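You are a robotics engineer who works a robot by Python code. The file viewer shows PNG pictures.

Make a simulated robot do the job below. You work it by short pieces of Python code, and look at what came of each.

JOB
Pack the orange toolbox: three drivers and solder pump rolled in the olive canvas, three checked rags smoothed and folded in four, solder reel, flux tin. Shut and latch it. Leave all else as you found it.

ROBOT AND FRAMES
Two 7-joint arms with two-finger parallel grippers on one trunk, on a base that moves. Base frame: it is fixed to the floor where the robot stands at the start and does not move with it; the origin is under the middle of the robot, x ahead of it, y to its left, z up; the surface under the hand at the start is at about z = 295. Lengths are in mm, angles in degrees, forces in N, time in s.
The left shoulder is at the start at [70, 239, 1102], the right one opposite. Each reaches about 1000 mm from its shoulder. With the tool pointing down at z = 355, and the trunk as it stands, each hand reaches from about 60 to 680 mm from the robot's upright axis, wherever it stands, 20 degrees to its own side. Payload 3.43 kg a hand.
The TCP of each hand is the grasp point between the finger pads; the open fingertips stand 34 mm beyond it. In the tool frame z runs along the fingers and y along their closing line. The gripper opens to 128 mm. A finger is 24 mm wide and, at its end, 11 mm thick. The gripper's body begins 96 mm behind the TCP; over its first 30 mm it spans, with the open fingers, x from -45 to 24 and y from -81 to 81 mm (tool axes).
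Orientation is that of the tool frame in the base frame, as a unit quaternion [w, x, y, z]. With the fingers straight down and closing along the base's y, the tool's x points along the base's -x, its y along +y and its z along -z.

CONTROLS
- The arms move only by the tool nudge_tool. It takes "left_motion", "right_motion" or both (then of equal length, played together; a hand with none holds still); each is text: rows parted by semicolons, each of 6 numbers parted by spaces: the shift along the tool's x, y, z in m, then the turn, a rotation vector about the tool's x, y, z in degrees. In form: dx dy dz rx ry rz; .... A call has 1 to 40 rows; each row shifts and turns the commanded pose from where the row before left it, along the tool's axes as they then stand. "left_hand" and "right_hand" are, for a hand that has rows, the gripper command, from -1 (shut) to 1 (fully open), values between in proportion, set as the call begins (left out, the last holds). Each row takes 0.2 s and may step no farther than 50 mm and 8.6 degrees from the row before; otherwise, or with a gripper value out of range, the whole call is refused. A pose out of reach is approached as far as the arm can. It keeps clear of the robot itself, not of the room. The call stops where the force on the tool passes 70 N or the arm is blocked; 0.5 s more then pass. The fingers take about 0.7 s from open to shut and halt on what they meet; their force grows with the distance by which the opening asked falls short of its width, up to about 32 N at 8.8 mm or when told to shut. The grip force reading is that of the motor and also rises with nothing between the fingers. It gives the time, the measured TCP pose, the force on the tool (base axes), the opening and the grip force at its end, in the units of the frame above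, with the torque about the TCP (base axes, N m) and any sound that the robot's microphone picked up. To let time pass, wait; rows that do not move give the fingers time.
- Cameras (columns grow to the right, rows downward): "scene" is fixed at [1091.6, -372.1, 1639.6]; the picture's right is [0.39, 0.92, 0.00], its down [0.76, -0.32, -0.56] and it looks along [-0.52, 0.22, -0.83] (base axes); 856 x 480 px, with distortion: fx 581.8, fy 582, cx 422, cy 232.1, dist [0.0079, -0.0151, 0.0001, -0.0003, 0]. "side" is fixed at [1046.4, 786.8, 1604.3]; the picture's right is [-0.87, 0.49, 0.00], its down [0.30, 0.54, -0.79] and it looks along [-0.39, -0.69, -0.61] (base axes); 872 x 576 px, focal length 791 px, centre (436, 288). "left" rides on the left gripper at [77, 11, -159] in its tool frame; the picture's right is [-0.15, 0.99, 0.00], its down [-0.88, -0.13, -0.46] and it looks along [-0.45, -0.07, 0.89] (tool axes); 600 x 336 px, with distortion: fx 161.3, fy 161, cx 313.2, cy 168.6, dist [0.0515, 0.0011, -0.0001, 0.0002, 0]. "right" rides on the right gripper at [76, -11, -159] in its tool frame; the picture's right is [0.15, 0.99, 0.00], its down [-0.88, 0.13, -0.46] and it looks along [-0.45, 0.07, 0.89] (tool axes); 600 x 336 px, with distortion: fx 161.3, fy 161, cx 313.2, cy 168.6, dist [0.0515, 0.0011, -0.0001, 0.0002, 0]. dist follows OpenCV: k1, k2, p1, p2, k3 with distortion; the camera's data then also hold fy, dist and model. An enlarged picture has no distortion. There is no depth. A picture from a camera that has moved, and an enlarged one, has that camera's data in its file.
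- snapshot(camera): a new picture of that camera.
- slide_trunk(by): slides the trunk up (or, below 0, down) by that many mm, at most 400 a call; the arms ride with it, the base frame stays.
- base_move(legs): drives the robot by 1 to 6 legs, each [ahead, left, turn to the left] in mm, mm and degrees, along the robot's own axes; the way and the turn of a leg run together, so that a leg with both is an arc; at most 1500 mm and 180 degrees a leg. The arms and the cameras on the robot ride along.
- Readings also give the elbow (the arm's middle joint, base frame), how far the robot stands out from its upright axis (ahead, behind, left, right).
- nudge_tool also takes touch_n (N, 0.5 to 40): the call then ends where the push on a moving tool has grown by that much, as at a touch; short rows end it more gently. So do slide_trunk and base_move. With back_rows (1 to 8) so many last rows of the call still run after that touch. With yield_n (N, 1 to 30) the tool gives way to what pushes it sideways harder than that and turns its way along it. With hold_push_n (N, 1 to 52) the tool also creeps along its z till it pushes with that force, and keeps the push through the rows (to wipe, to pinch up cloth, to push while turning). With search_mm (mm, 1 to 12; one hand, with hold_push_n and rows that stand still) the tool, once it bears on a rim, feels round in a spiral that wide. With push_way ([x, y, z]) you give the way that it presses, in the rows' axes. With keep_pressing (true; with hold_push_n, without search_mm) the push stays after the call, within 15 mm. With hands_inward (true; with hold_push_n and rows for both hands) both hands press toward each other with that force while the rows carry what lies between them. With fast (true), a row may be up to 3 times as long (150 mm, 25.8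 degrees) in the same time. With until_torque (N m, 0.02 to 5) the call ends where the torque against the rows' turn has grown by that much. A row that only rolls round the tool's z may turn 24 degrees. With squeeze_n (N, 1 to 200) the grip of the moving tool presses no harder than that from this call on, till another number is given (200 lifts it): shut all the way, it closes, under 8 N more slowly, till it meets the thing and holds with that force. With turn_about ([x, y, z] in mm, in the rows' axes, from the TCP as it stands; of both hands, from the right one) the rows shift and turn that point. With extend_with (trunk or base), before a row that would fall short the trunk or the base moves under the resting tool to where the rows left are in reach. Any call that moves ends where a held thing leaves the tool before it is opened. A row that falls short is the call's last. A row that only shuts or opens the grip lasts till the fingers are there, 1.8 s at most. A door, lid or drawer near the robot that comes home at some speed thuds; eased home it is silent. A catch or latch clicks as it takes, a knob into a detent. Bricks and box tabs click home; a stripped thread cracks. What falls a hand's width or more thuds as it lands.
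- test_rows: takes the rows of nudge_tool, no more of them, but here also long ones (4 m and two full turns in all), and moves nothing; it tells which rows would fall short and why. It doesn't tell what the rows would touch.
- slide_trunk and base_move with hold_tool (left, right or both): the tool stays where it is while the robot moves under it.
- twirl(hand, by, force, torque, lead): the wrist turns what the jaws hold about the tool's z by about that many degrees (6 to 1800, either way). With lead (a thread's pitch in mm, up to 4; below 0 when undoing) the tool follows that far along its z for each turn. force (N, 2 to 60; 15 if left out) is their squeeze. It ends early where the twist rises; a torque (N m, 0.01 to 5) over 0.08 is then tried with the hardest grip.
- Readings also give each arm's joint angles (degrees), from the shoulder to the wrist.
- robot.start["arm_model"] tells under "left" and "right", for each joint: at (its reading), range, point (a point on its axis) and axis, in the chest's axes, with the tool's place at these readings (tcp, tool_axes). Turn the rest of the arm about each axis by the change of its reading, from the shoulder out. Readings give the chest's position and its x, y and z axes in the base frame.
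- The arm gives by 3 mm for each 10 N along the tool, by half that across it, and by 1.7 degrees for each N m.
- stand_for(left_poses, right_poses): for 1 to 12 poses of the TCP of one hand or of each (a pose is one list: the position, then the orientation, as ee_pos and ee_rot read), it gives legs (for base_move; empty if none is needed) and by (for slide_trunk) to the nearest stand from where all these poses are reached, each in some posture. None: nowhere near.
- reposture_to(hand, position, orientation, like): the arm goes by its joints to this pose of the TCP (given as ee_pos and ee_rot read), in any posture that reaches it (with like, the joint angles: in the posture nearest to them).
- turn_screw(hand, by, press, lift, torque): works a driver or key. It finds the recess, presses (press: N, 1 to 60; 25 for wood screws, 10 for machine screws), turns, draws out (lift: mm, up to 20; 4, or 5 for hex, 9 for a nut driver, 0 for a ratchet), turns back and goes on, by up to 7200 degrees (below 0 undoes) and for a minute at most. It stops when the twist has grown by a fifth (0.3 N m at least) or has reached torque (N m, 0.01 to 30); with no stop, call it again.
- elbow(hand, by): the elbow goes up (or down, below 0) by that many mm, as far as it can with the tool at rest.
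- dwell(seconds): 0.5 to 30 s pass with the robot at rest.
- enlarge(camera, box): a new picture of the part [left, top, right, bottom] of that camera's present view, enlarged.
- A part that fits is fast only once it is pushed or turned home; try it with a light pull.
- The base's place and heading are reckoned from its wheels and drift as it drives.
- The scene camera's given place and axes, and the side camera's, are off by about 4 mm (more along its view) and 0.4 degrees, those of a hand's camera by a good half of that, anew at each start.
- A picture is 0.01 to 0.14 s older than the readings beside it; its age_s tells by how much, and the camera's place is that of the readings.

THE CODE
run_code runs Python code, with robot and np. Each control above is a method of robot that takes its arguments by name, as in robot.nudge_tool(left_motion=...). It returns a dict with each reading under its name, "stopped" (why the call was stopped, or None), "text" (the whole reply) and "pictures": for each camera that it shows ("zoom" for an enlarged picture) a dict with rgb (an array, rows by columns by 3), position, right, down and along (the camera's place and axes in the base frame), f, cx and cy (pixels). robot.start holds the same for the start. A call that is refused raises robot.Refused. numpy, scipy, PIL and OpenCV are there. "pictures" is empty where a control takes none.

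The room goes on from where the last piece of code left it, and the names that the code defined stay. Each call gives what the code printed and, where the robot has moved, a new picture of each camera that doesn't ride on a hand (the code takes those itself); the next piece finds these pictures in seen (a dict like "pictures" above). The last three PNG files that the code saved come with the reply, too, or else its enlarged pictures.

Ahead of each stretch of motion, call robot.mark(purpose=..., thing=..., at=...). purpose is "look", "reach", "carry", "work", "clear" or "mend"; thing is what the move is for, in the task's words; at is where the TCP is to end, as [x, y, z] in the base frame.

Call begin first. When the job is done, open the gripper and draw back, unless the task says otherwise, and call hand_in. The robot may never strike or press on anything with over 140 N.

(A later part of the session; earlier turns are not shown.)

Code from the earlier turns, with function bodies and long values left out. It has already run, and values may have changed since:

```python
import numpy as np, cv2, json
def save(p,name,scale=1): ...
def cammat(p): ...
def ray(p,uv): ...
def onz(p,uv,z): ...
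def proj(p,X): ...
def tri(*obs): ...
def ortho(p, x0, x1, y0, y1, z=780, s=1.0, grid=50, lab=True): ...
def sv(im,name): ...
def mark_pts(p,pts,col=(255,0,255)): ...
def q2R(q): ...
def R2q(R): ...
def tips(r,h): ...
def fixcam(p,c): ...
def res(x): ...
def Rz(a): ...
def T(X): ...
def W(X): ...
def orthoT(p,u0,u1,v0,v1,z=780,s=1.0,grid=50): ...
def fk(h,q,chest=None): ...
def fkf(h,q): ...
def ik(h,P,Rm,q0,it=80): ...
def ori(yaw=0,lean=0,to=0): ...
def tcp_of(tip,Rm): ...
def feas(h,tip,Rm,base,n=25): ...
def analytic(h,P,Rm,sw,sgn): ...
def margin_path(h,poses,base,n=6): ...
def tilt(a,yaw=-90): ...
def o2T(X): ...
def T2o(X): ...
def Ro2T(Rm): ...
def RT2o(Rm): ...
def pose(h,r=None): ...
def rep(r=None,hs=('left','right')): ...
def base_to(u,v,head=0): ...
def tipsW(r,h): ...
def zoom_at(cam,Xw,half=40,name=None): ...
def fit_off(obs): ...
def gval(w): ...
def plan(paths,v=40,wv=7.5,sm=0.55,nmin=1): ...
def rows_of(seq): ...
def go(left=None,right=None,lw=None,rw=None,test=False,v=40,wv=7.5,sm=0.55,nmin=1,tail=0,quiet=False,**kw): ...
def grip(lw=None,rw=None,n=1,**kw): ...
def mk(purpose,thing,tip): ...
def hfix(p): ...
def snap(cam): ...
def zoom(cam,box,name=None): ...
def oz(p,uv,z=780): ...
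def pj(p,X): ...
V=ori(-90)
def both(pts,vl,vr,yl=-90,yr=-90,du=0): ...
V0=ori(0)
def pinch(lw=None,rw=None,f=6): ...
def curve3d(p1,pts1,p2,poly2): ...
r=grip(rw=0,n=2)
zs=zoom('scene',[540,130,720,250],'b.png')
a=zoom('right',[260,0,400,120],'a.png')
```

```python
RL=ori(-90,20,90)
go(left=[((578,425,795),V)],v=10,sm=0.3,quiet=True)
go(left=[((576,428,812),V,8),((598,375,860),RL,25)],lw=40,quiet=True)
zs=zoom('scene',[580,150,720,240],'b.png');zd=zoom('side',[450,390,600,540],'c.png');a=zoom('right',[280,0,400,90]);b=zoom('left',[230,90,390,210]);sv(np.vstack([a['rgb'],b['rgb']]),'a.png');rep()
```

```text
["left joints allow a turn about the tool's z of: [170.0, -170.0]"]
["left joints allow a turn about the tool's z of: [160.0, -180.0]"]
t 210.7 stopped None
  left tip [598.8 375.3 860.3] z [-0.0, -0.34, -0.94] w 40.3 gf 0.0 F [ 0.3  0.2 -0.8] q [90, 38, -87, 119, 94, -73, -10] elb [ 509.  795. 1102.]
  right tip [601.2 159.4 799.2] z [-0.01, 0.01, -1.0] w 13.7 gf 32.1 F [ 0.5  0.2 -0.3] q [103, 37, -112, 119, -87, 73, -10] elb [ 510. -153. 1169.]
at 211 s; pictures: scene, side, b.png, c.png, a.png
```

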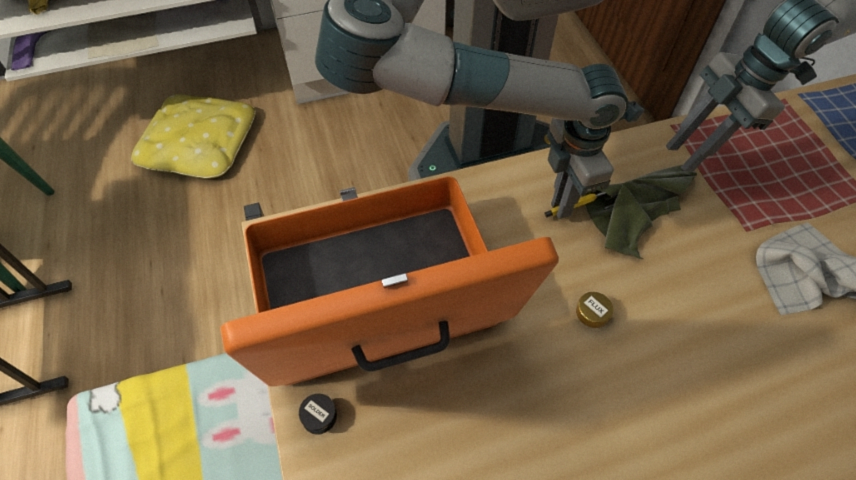

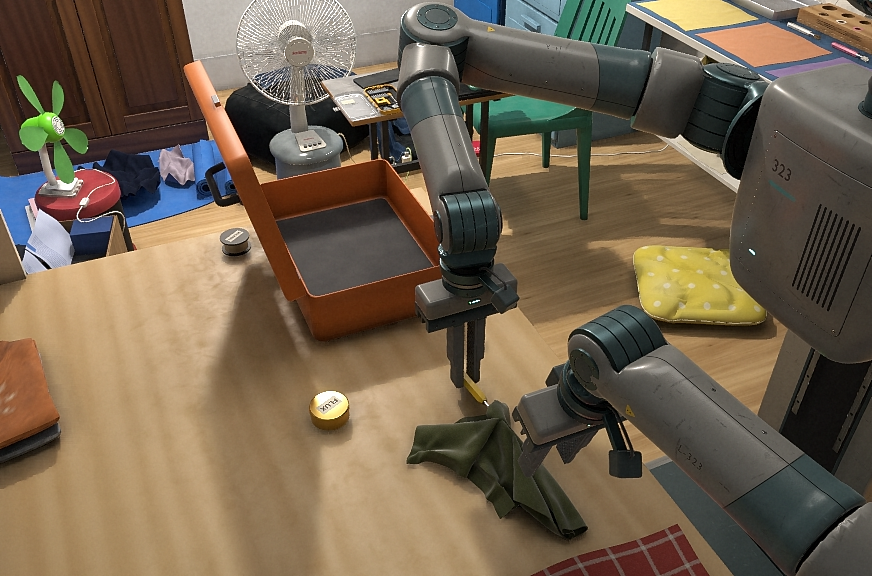

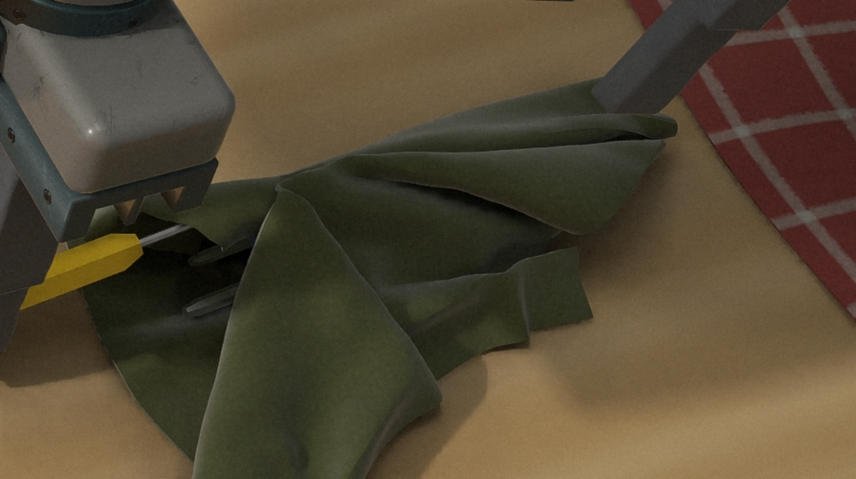

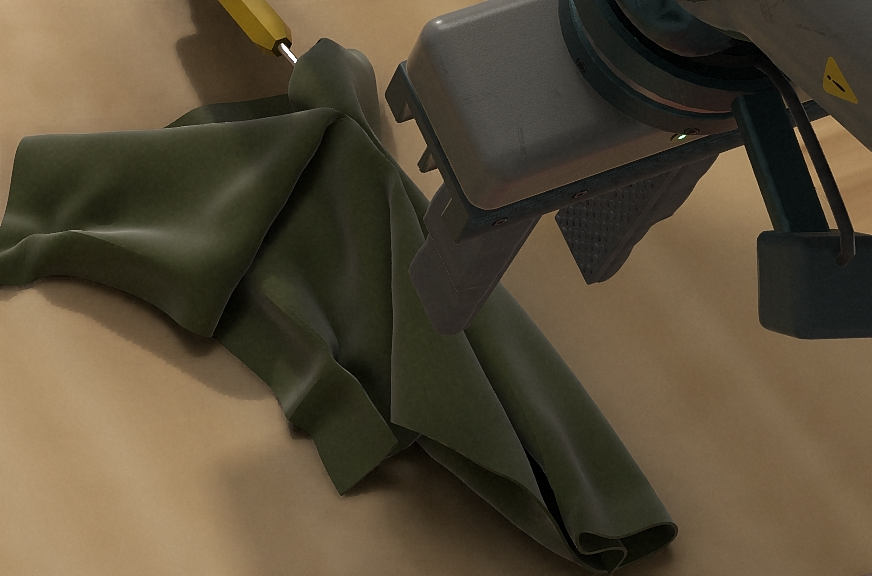

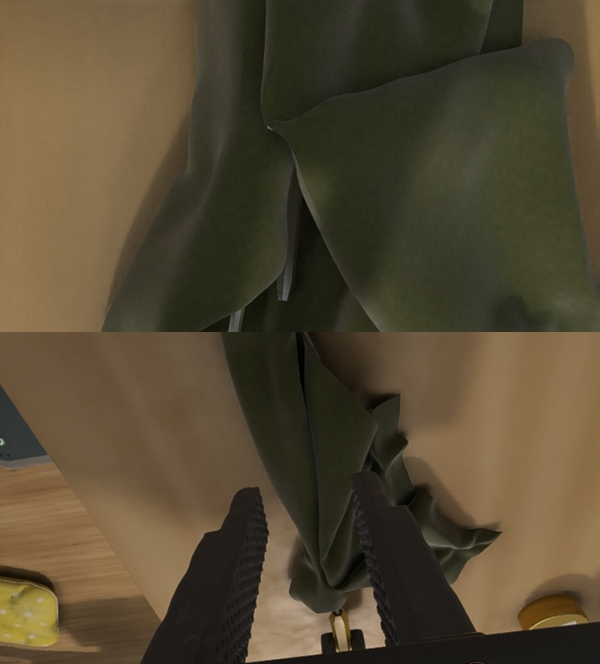

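```python
print('apex',T(tri((zs,(278,186)),(zd,(338,112)),(a,(272,125)))[0]),'neck',T(tri((zs,(141,242)),(zd,(281,44)))[0]))
print('ridge',curve3d(a,[(262,90),(264,45),(266,5)],zs,[(300,172),(350,154),(450,152),(560,147)]))
print('ridge2',curve3d(zd,[(393,165),(402,185)],zs,[(300,172),(350,154),(450,152),(560,147)]))
print('green tip',T(tri((zs,(188,310)),(a,(282,299)))[0]))
```

```text
apex [602.1 270.9 829. ] neck [602.  223.8 816.8]
ridge [([599.0, 278.0, 830.0], 2.0), ([597.0, 285.0, 826.0], 0.1), ([596.0, 291.0, 826.0], 0.1)]
ridge2 [([594.0, 294.0, 823.0], 0.0), ([598.0, 307.0, 828.0], 0.0)]
green tip [614.4 242.7 786.8]
at 211 s; pictures: none, as the robot has not moved
```

```python
mk('mend','olive canvas',(600,293,809))
go(left=[((600,312,850),RL,25),((600,293,809),RL,12)],touch_n=None) if False else go(left=[((600,312,850),RL,25),((600,293,809),RL,12)])
r=grip(lw=0,n=2)
if r['left_gripper_width']>1.5:
    go(right=[((601,130,792.5),V)],v=3,sm=0,touch_n=12)
rep()
zs=zoom('scene',[550,140,690,230],'b.png');a=zoom('right',[280,0,400,90],'a.png')
```

```text
["left joints allow a turn about the tool's z of: [160.0, -170.0]"]
t 213.0 stopped None
  left tip [599.5 292.9 808.9] z [-0.0, -0.34, -0.94] w 40.3 gf 0.0 F [-0.4 -0.2 -0.8] q [86, 27, -91, 114, 86, -69, -3] elb [ 547.  721. 1073.]
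["left joints allow a turn about the tool's z of: [160.0, -170.0]"]
t 213.7 stopped None
  left tip [599.8 292.9 808.8] z [-0.0, -0.34, -0.94] w 3.4 gf 31.7 F [-0.  -0.5 -0.8] q [86, 26, -91, 114, 86, -69, -3] elb [ 548.  720. 1073.]
["right joints allow a turn about the tool's z of: [180.0, -160.0]"]
t 216.7 stopped None
  right tip [601.8 129.8 793.2] z [0.0, -0.01, -1.0] w 13.7 gf 31.8 F [-0.5  1.5 -0.2] q [102, 40, -113, 120, -89, 73, -12] elb [ 495. -175. 1165.]
t 216.7 stopped None
  left tip [599.6 292.7 809. ] z [-0.0, -0.34, -0.94] w 3.4 gf 32.2 F [ 0.1 -0.4 -1.2] q [86, 27, -91, 114, 86, -69, -3] elb [ 547.  721. 1073.]
  right tip [601.8 129.8 793.2] z [0.0, -0.01, -1.0] w 13.7 gf 31.8 F [-0.5  1.5 -0.2] q [102, 40, -113, 120, -89, 73, -12] elb [ 495. -175. 1165.]
at 217 s; pictures: scene, side, b.png, a.png
```

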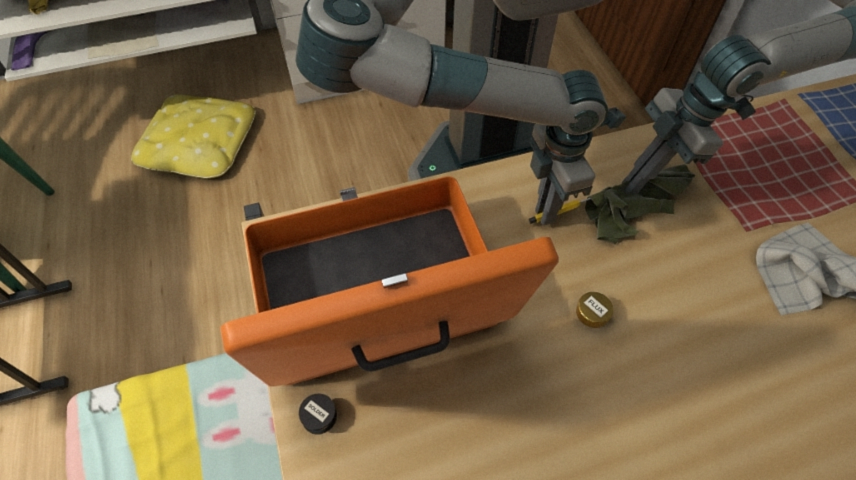

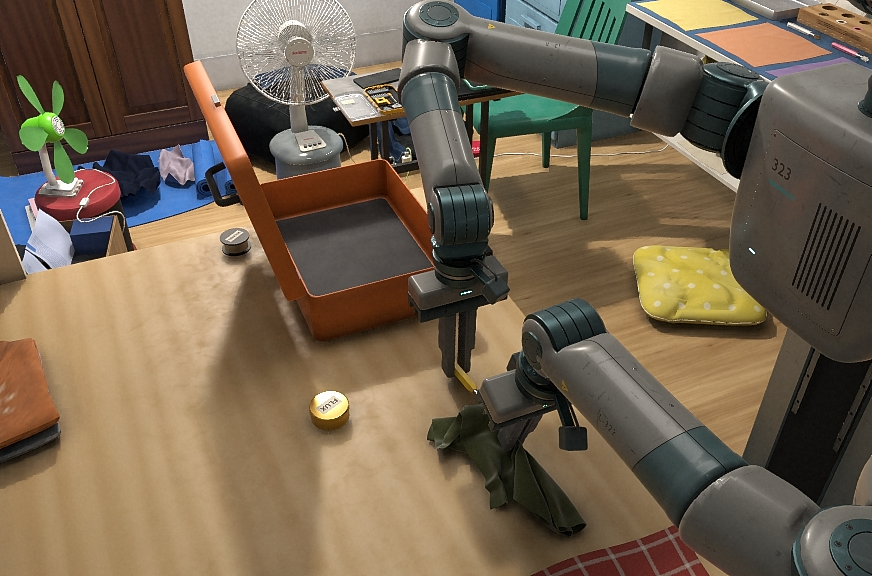

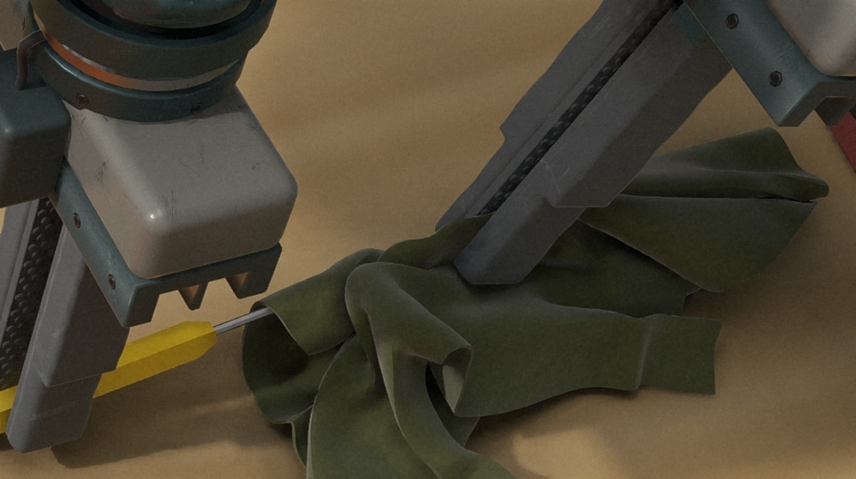

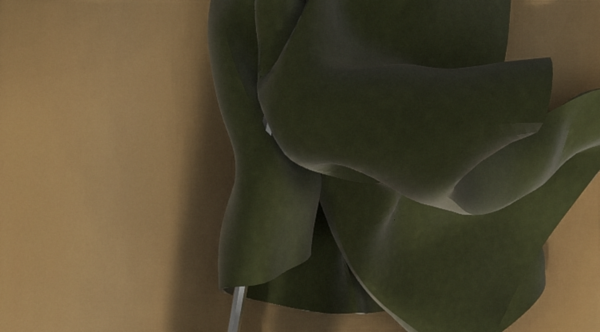

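```python
go(right=[((601,90,805),V)],left=[((600,300,812),RL)],v=6,sm=0.2,touch_n=10)
zs=zoom('scene',[520,140,690,250],'b.png');a=zoom('right',[270,0,410,100],'a.png')
```

```text
["left joints allow a turn about the tool's z of: [160.0, -170.0]", "right joints allow a turn about the tool's z of: [190.0, -150.0]"]
t 220.4 stopped None
  left tip [599.9 299.6 812. ] z [0.0, -0.35, -0.94] w 3.4 gf 32.3 F [-0.5 -1.2  0.8] q [86, 28, -91, 115, 86, -69, -3] elb [ 545.  728. 1075.]
  right tip [601.1  90.  805.1] z [-0.0, -0.0, -1.0] w 13.7 gf 32.0 F [ 0.1 -0.3 -0.5] q [104, 46, -114, 120, -88, 74, -18] elb [ 468. -207. 1170.]
at 222 s; pictures: scene, side, b.png, a.png
```

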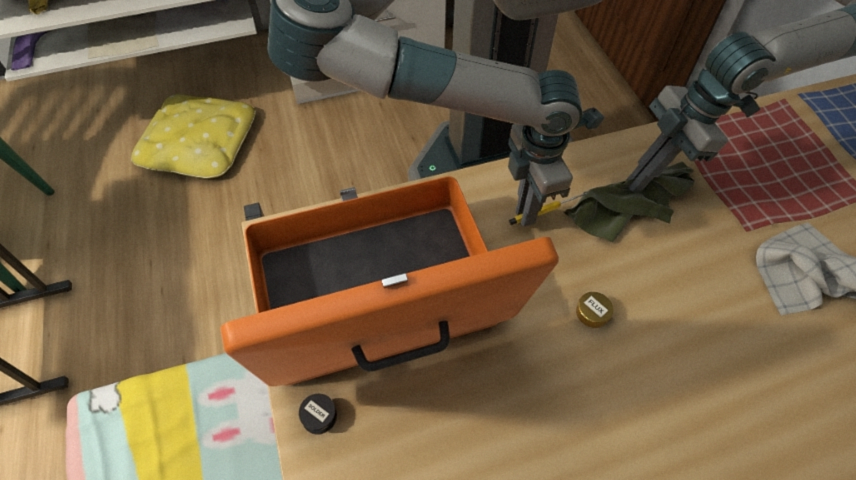

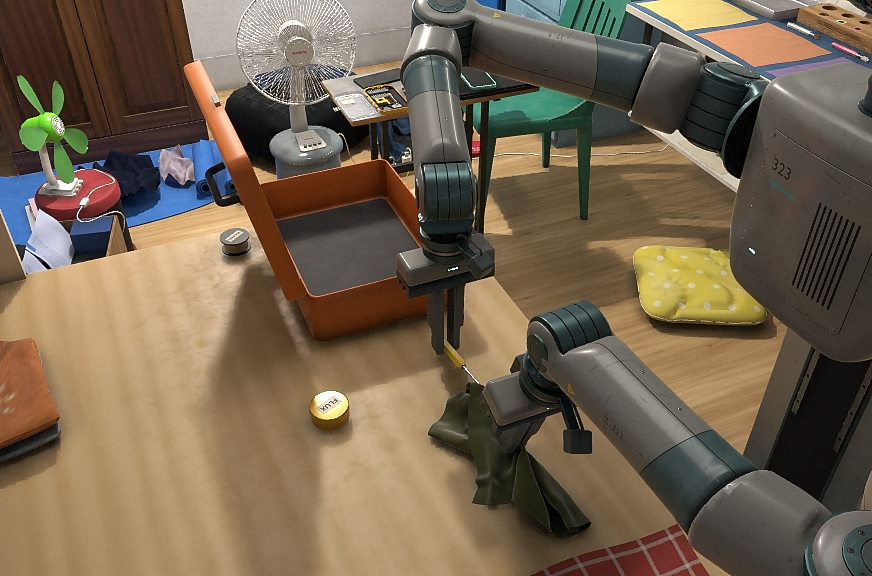

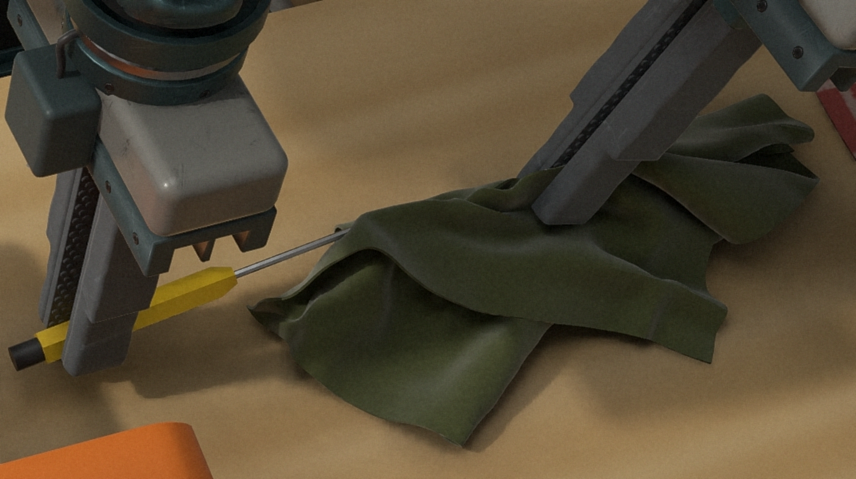

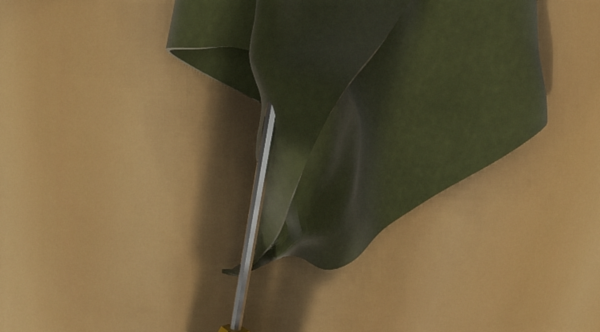

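```python
go(right=[((598,58,815),V)],left=[((600,308,812),RL)],v=6,sm=0.2,touch_n=10)
zs=zoom('scene',[510,140,690,250],'b.png');a=zoom('right',[270,0,410,100],'a.png')
```

```text
["left joints allow a turn about the tool's z of: [160.0, -170.0]", "right joints allow a turn about the tool's z of: [190.0, -150.0]"]
t 228.6 stopped None
  left tip [599.6 307.9 812.3] z [-0.0, -0.34, -0.94] w 3.4 gf 31.4 F [-0.8 -0.5 -1.1] q [86, 29, -90, 115, 87, -69, -4] elb [ 541.  735. 1075.]
  right tip [597.9  58.3 814.2] z [-0.0, 0.01, -1.0] w 13.7 gf 32.0 F [ 0.2  0.4 -1. ] q [106, 51, -113, 121, -87, 75, -22] elb [ 442. -234. 1169.]
at 229 s; pictures: scene, side, b.png, a.png
```

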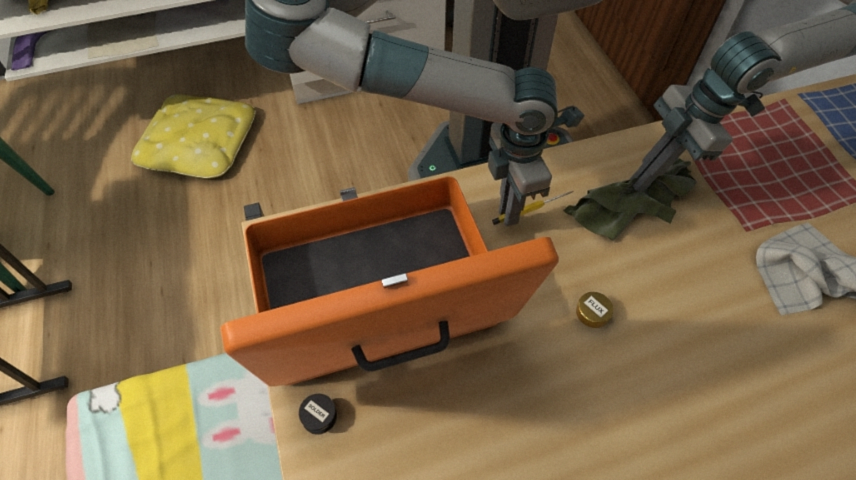

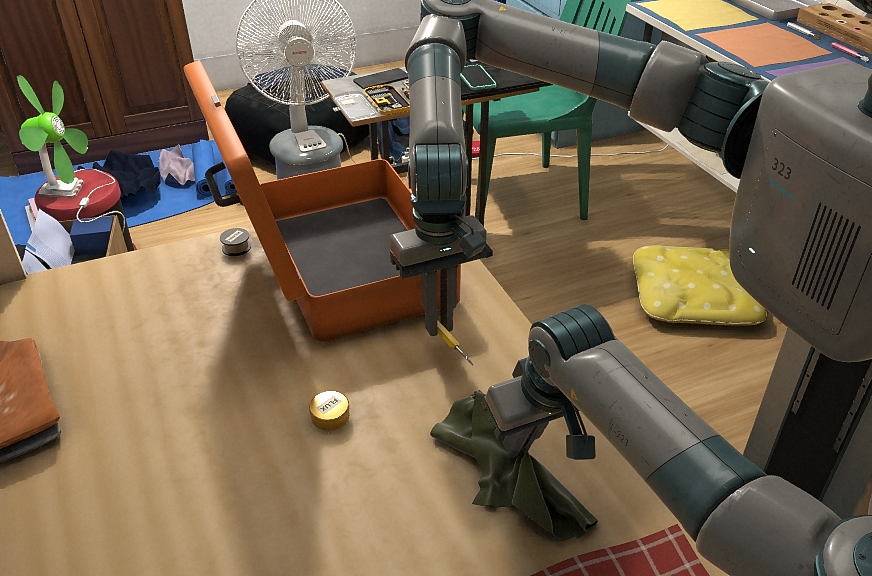

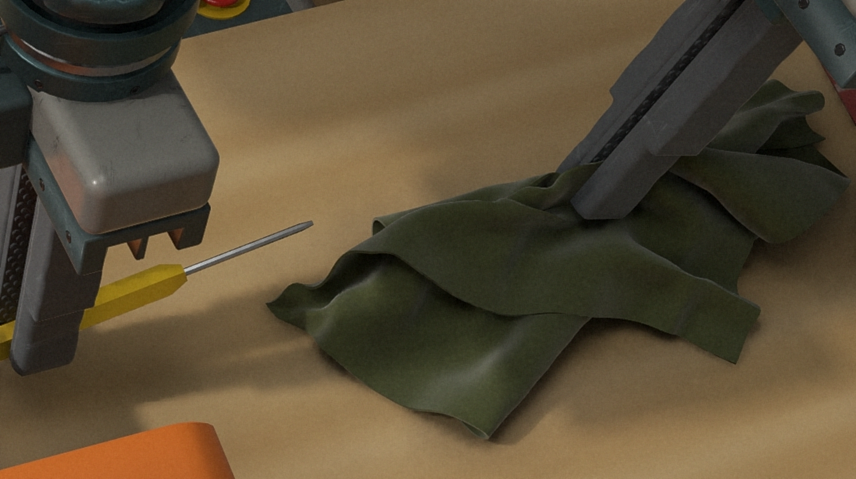

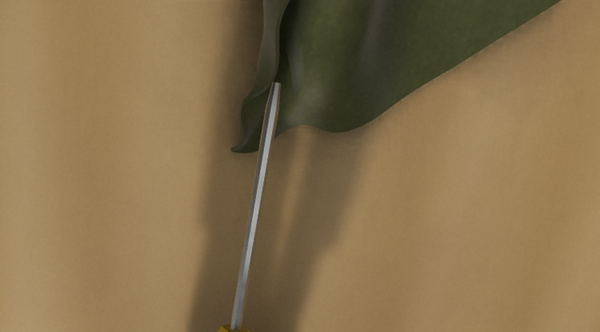

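```python
RYl=ori(-90,13,90)
mk('mend','yellow driver',(505,55,787))
go(right=[((530,55,820),ori(-90,10,90)),((505,55,800),RYl,20)],left=[((602,312,806),RL,10),((602,312,805),RL)],quiet=True)
go(right=[((505,55,783),RYl)],v=5,sm=0,touch_n=3)
grip(rw=30,lw=36)
go(right=[((507,58,825),RYl,20),((590,130,870),ori(-80))],left=[((602,325,845),RL,20),((660,480,880),ori(-70))])
zs=zoom('scene',[540,140,740,270],'b.png');zd=zoom('side',[410,370,620,560],'c.png');a=zoom('right',[230,0,450,160],'a.png')
```

```text
["left joints allow a turn about the tool's z of: [160.0, -180.0]", "right joints allow a turn about the tool's z of: [170.0, -170.0]"]
["right joints allow a turn about the tool's z of: [170.0, -170.0]", "stopped in row 4 (right hand): the force on the tool changed by as much as was asked; the commanded pose now lies on the row's line, as far along as the tool got"]
t 231.8 stopped stopped in row 4 (right hand): the force on the tool changed by as much as was asked; the commanded pose now lies on the row's line, as far along as the tool got
  right tip [505.1  55.5 785.8] z [0.0, -0.23, -0.97] w 13.7 gf 32.2 F [0.  0.6 1.5] q [105, 44, -119, 137, -96, 82, 2] elb [ 477. -196. 1173.]
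["left joints allow a turn about the tool's z of: [160.0, -180.0]", "right joints allow a turn about the tool's z of: [170.0, -170.0]"]
t 232.4 stopped None
  left tip [602.2 312.4 805.9] z [0.0, -0.34, -0.94] w 36.3 gf 0.0 F [-0.4  0.8 -0.4] q [86, 29, -92, 115, 87, -69, -4] elb [ 541.  737. 1075.]
  right tip [505.   55.3 785.8] z [0.0, -0.23, -0.97] w 29.6 gf 0.1 F [-0.1  0.2  0.4] q [105, 44, -119, 137, -96, 82, 1] elb [ 476. -197. 1173.]
["left joints allow a turn about the tool's z of: [170.0, -170.0]", "right joints allow a turn about the tool's z of: [200.0, -150.0]"]
t 234.6 stopped None
  left tip [659.6 480.2 880.4] z [0.0, 0.0, -1.0] w 36.3 gf 0.1 F [-1.5 -0.4 -0.3] q [99, 36, -94, 107, 97, -89, 0] elb [ 510.  786. 1156.]
  right tip [590.8 129.7 869.5] z [-0.0, -0.0, -1.0] w 29.6 gf 0.1 F [-0.9  0.3 -0.2] q [109, 42, -109, 121, -80, 78, -23] elb [ 480. -183. 1207.]
at 235 s; pictures: scene, side, b.png, c.png, a.png
```

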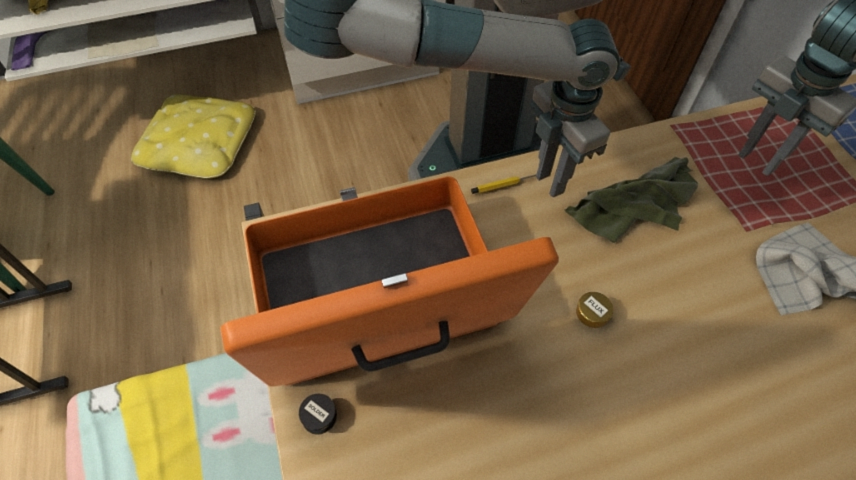

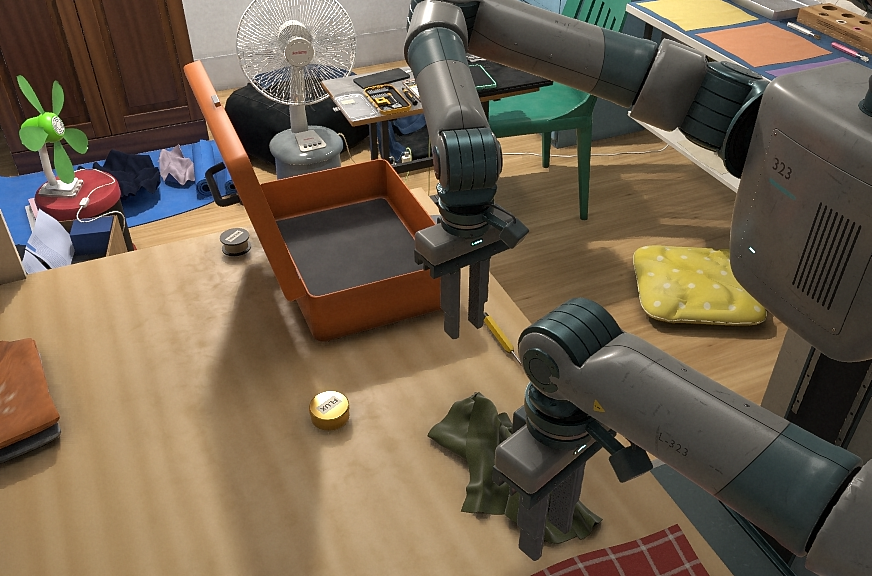

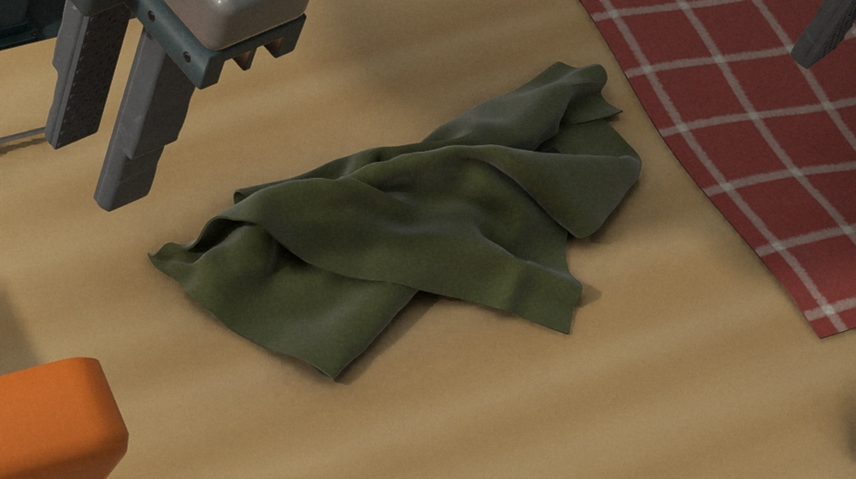

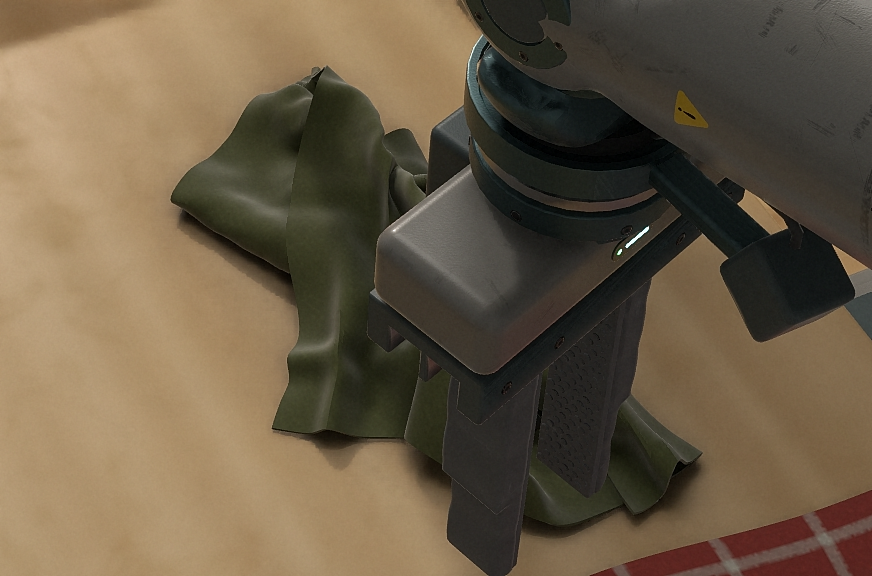

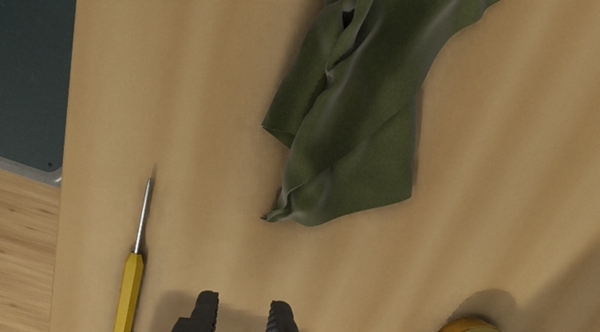

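```python
print('ear',T(tri((zs,(149,254)),(zd,(320,68)),(a,(261,218)))[0]),'FL',T(tri((zs,(570,334)),(zd,(273,430)))[0]),'side fold',T(tri((zs,(335,380)),(zd,(171,199)),(a,(411,197)))[0]))
a2=zoom('right',[300,60,380,120]);z2=zoom('scene',[555,185,625,245]);z3=zoom('scene',[640,190,700,240])
sv(np.hstack([orthoT(a2,570,700,150,260,z=788,s=5,grid=10),orthoT(z2,570,700,150,260,z=788,s=5,grid=10)]),'a.png');sv(orthoT(z3,620,710,290,400,z=784,s=6,grid=10),'b.png');save(z2,'c.png')
```

```text
ear [589.  175.  781.7] FL [694.  349.3 779.4] side fold [686.6 224.3 785.6]
at 235 s; pictures: a.png, b.png, c.png
```

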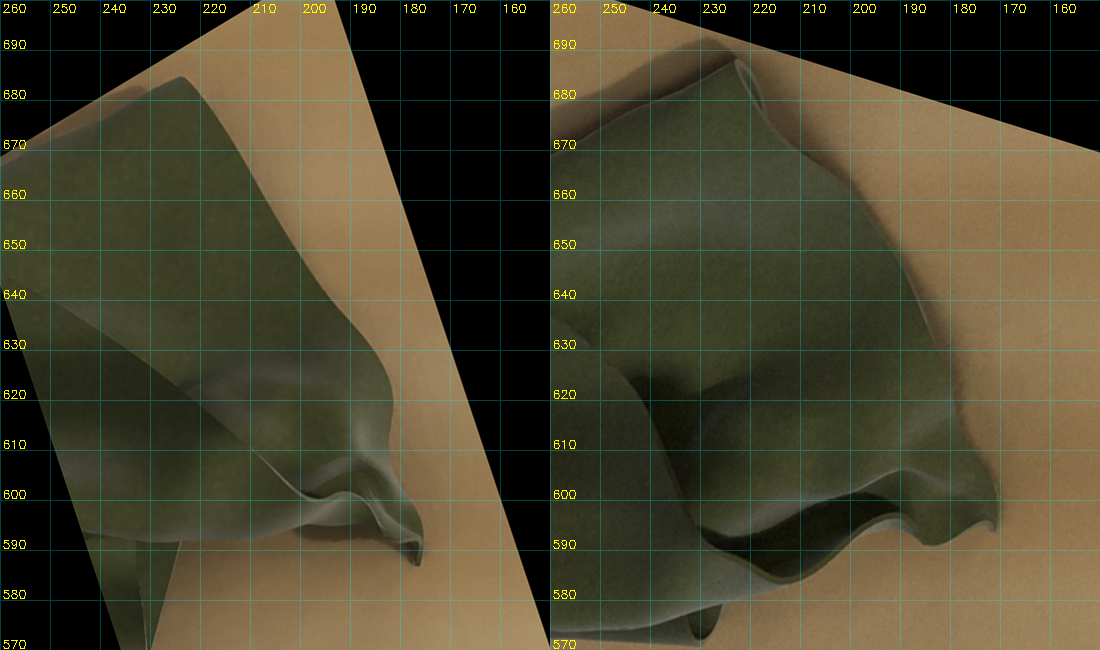

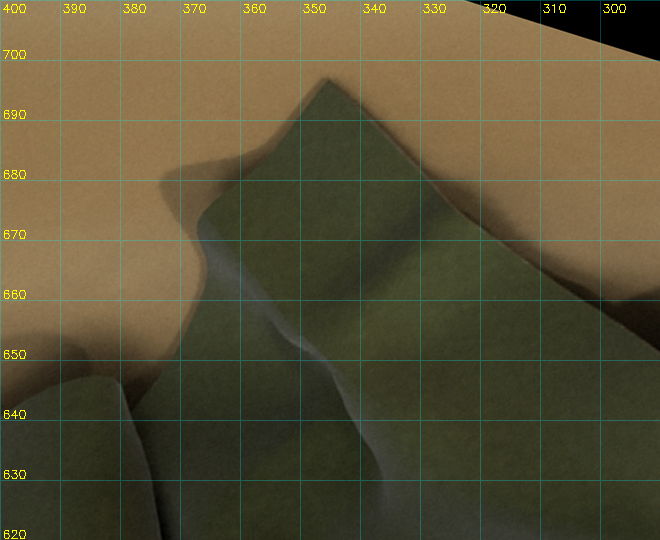

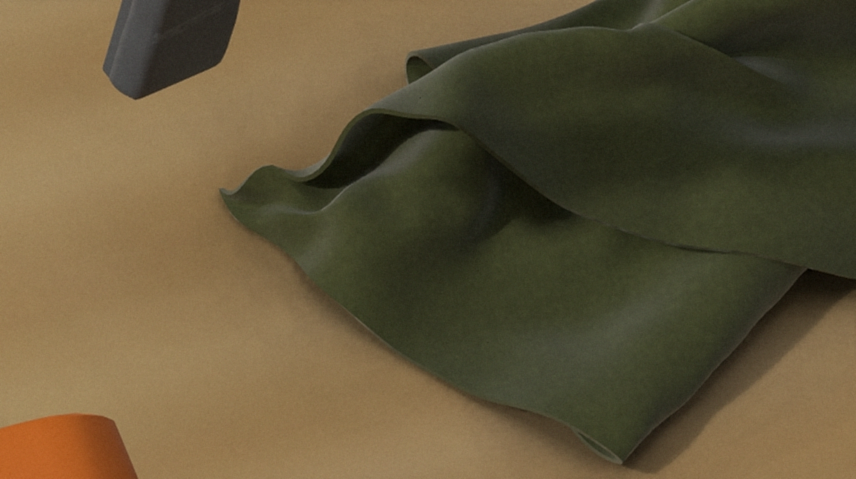

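```python
mk('mend','olive canvas',(603,191,782))
Rr=ori(-20)
go(right=[((600,185,830),Rr),((603,191,783),Rr,12)],left=[((678,360,835),V0),((677,345,782.5),V0,12)],lw=26,rw=24)
r=pinch(1,1,f=5)
if r['left_gripper_width']>0.8 and r['right_gripper_width']>0.8:
    go(right=[((625,195,840),Rr,15),((700,200,870),ori(-10),18),((765,207,830),V0,18),((790,210,795),V0,12)],left=[((688,355,820),V0,15),((730,385,850),V0,18),((775,408,825),V0,18),((792,412,795),V0,12)])
a=zoom('right',[200,0,460,170]);b=zoom('left',[160,0,420,170]);sv(np.vstack([a['rgb'],b['rgb']]),'a.png')
```

```text
["left joints allow a turn about the tool's z of: [240.0, -90.0]", "right joints allow a turn about the tool's z of: [250.0, -90.0]"]
t 238.3 stopped None
  left tip [678.2 344.9 782.6] z [-0.0, 0.0, -1.0] w 26.2 gf 0.1 F [-3.  -1.3  0.1] q [92, 18, -100, 96, 91, -80, 77] elb [ 568.  662. 1112.]
  right tip [602.9 191.1 784. ] z [0.0, 0.0, -1.0] w 23.7 gf 0.1 F [-1.2  1.9  0.1] q [99, 33, -109, 117, -90, 74, -76] elb [ 528. -127. 1150.]
t 238.9 stopped None
  left tip [678.2 344.8 781.5] z [0.0, 0.0, -1.0] w 26.2 gf 0.1 F [-3.2 -0.9  5.1] q [92, 18, -100, 96, 91, -80, 77] elb [ 568.  662. 1111.]
  right tip [602.8 191.4 782.1] z [0.0, 0.0, -1.0] w 23.5 gf 0.1 F [-0.6  1.5  3.7] q [99, 33, -109, 117, -90, 74, -76] elb [ 529. -127. 1148.]
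["left joints allow a turn about the tool's z of: [240.0, -90.0]", "right joints allow a turn about the tool's z of: [250.0, -90.0]"]
t 240.1 stopped None
  left tip [678.  344.2 781.5] z [0.0, -0.0, -1.0] w 2.1 gf 28.5 F [-3.5 -2.5  4.3] q [92, 18, -100, 96, 90, -80, 78] elb [ 568.  662. 1110.]
  right tip [602.7 191.9 781.9] z [0.0, 0.01, -1.0] w 1.3 gf 31.3 F [0.  2.6 4.5] q [99, 33, -109, 117, -90, 74, -76] elb [ 529. -127. 1148.]
["left joints allow a turn about the tool's z of: [220.0, -120.0]", "right joints allow a turn about the tool's z of: [310.0, -40.0]"]
t 244.4 stopped None
  left tip [791.6 408.4 792.7] z [0.0, -0.01, -1.0] w 2.1 gf 28.8 F [ -4.3 -11.   -0.1] q [91, 19, -98, 74, 93, -82, 55] elb [ 567.  666. 1108.]
  right tip [789.6 214.7 793.4] z [0.0, 0.01, -1.0] w 1.3 gf 32.4 F [-1.1 10.9  0.1] q [95, 20, -105, 76, -82, 78, -125] elb [ 566.  -39. 1130.]
at 244 s; pictures: scene, side, a.png
```

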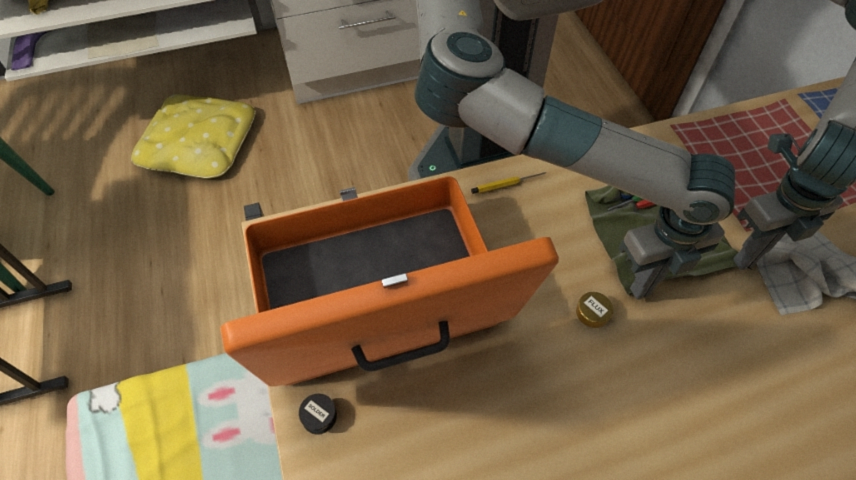

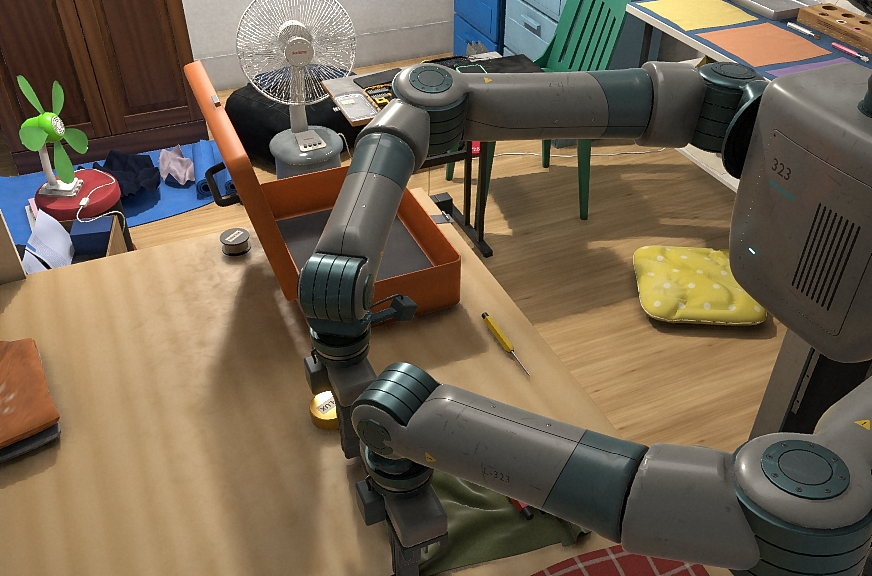

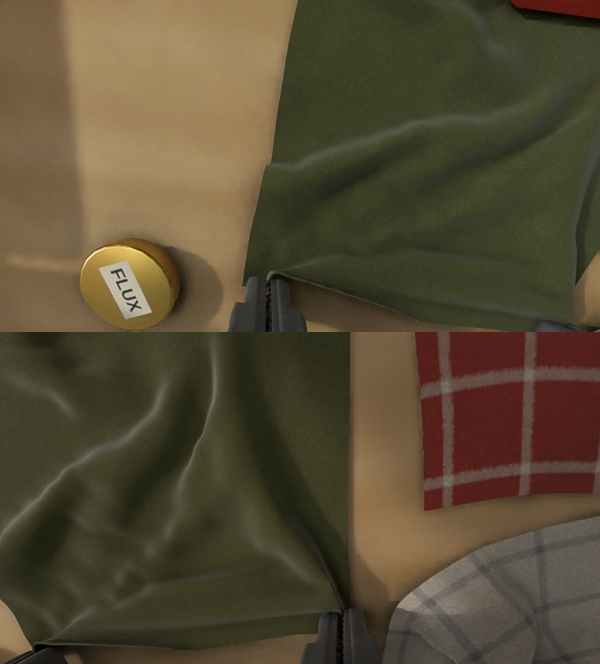

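```python
go(left=[((803,399,783),V0)],right=[((801,212,783),V0)],v=6,sm=0.2,quiet=True)
grip(lw=26,rw=26,n=1)
go(left=[((806,400,800),V0,8),((760,450,880),V0,30),((600,540,880),V0)],right=[((804,211,800),V0,8),((750,180,880),V0,30),((570,110,880),V0)],quiet=True)
zs=zoom('scene',[560,130,780,310],'b.png');zd=zoom('side',[340,370,640,570],'c.png');a=zoom('right',[300,60,560,240],'a.png')
```

```text
["left joints allow a turn about the tool's z of: [220.0, -120.0]", "right joints allow a turn about the tool's z of: [310.0, -40.0]"]
["left joints allow a turn about the tool's z of: [220.0, -120.0]", "right joints allow a turn about the tool's z of: [310.0, -40.0]"]
t 251.9 stopped None
  left tip [803.6 400.5 783.1] z [0.0, -0.0, -1.0] w 26.0 gf 0.0 F [-2.9 -1.5 -0.3] q [90, 16, -98, 70, 93, -82, 53] elb [ 571.  648. 1100.]
  right tip [802.  212.4 784. ] z [-0.01, 0.01, -1.0] w 26.2 gf 0.1 F [-1.8  1.6  0.4] q [94, 19, -105, 72, -82, 78, -128] elb [ 569.  -29. 1122.]
["left joints allow a turn about the tool's z of: [240.0, -100.0]", "right joints allow a turn about the tool's z of: [280.0, -70.0]"]
at 255 s; pictures: scene, side, b.png, c.png, a.png
```

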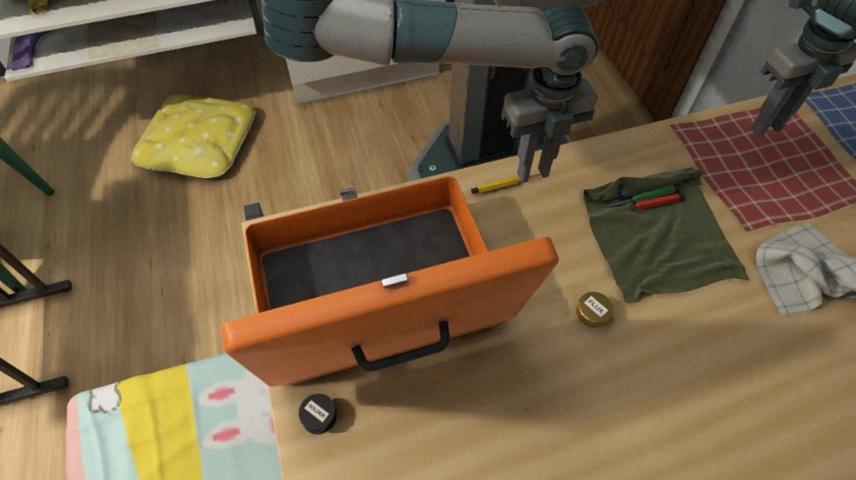

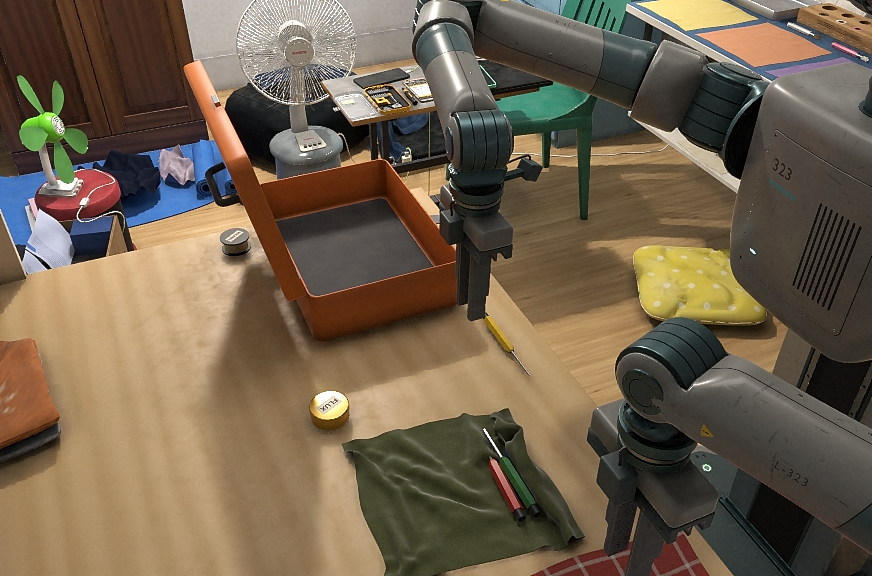

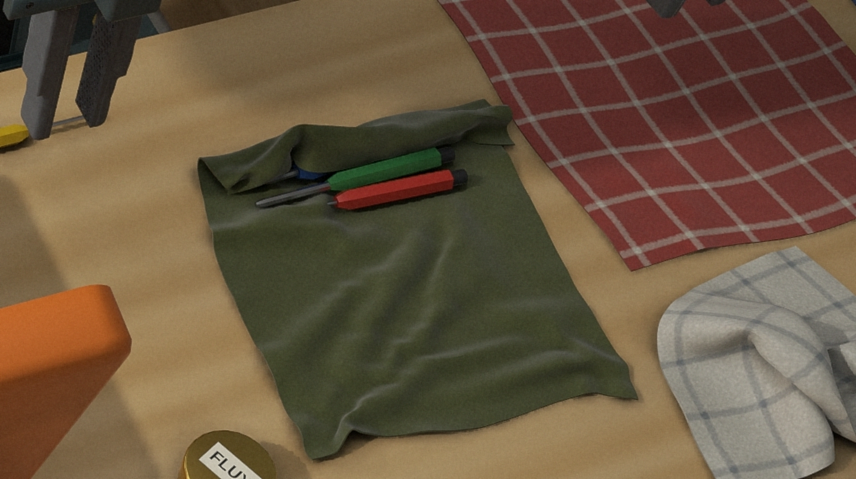

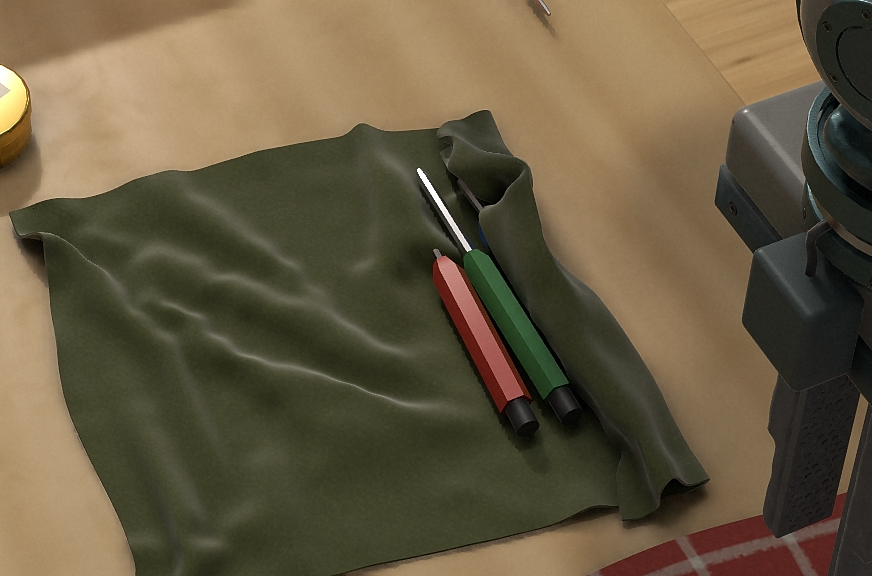

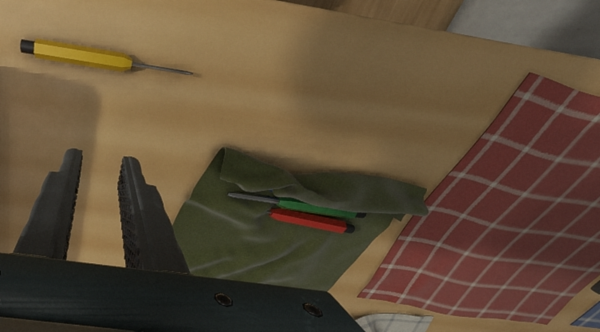

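```python
zs=zoom('scene',[575,155,715,235]);zd=zoom('side',[465,395,600,555])
sv(np.vstack([orthoT(zs,540,660,190,460,z=789,s=4,grid=10),orthoT(zd,540,660,190,460,z=789,s=4,grid=10)]),'a.png')
```

```text
at 255 s; pictures: a.png
```

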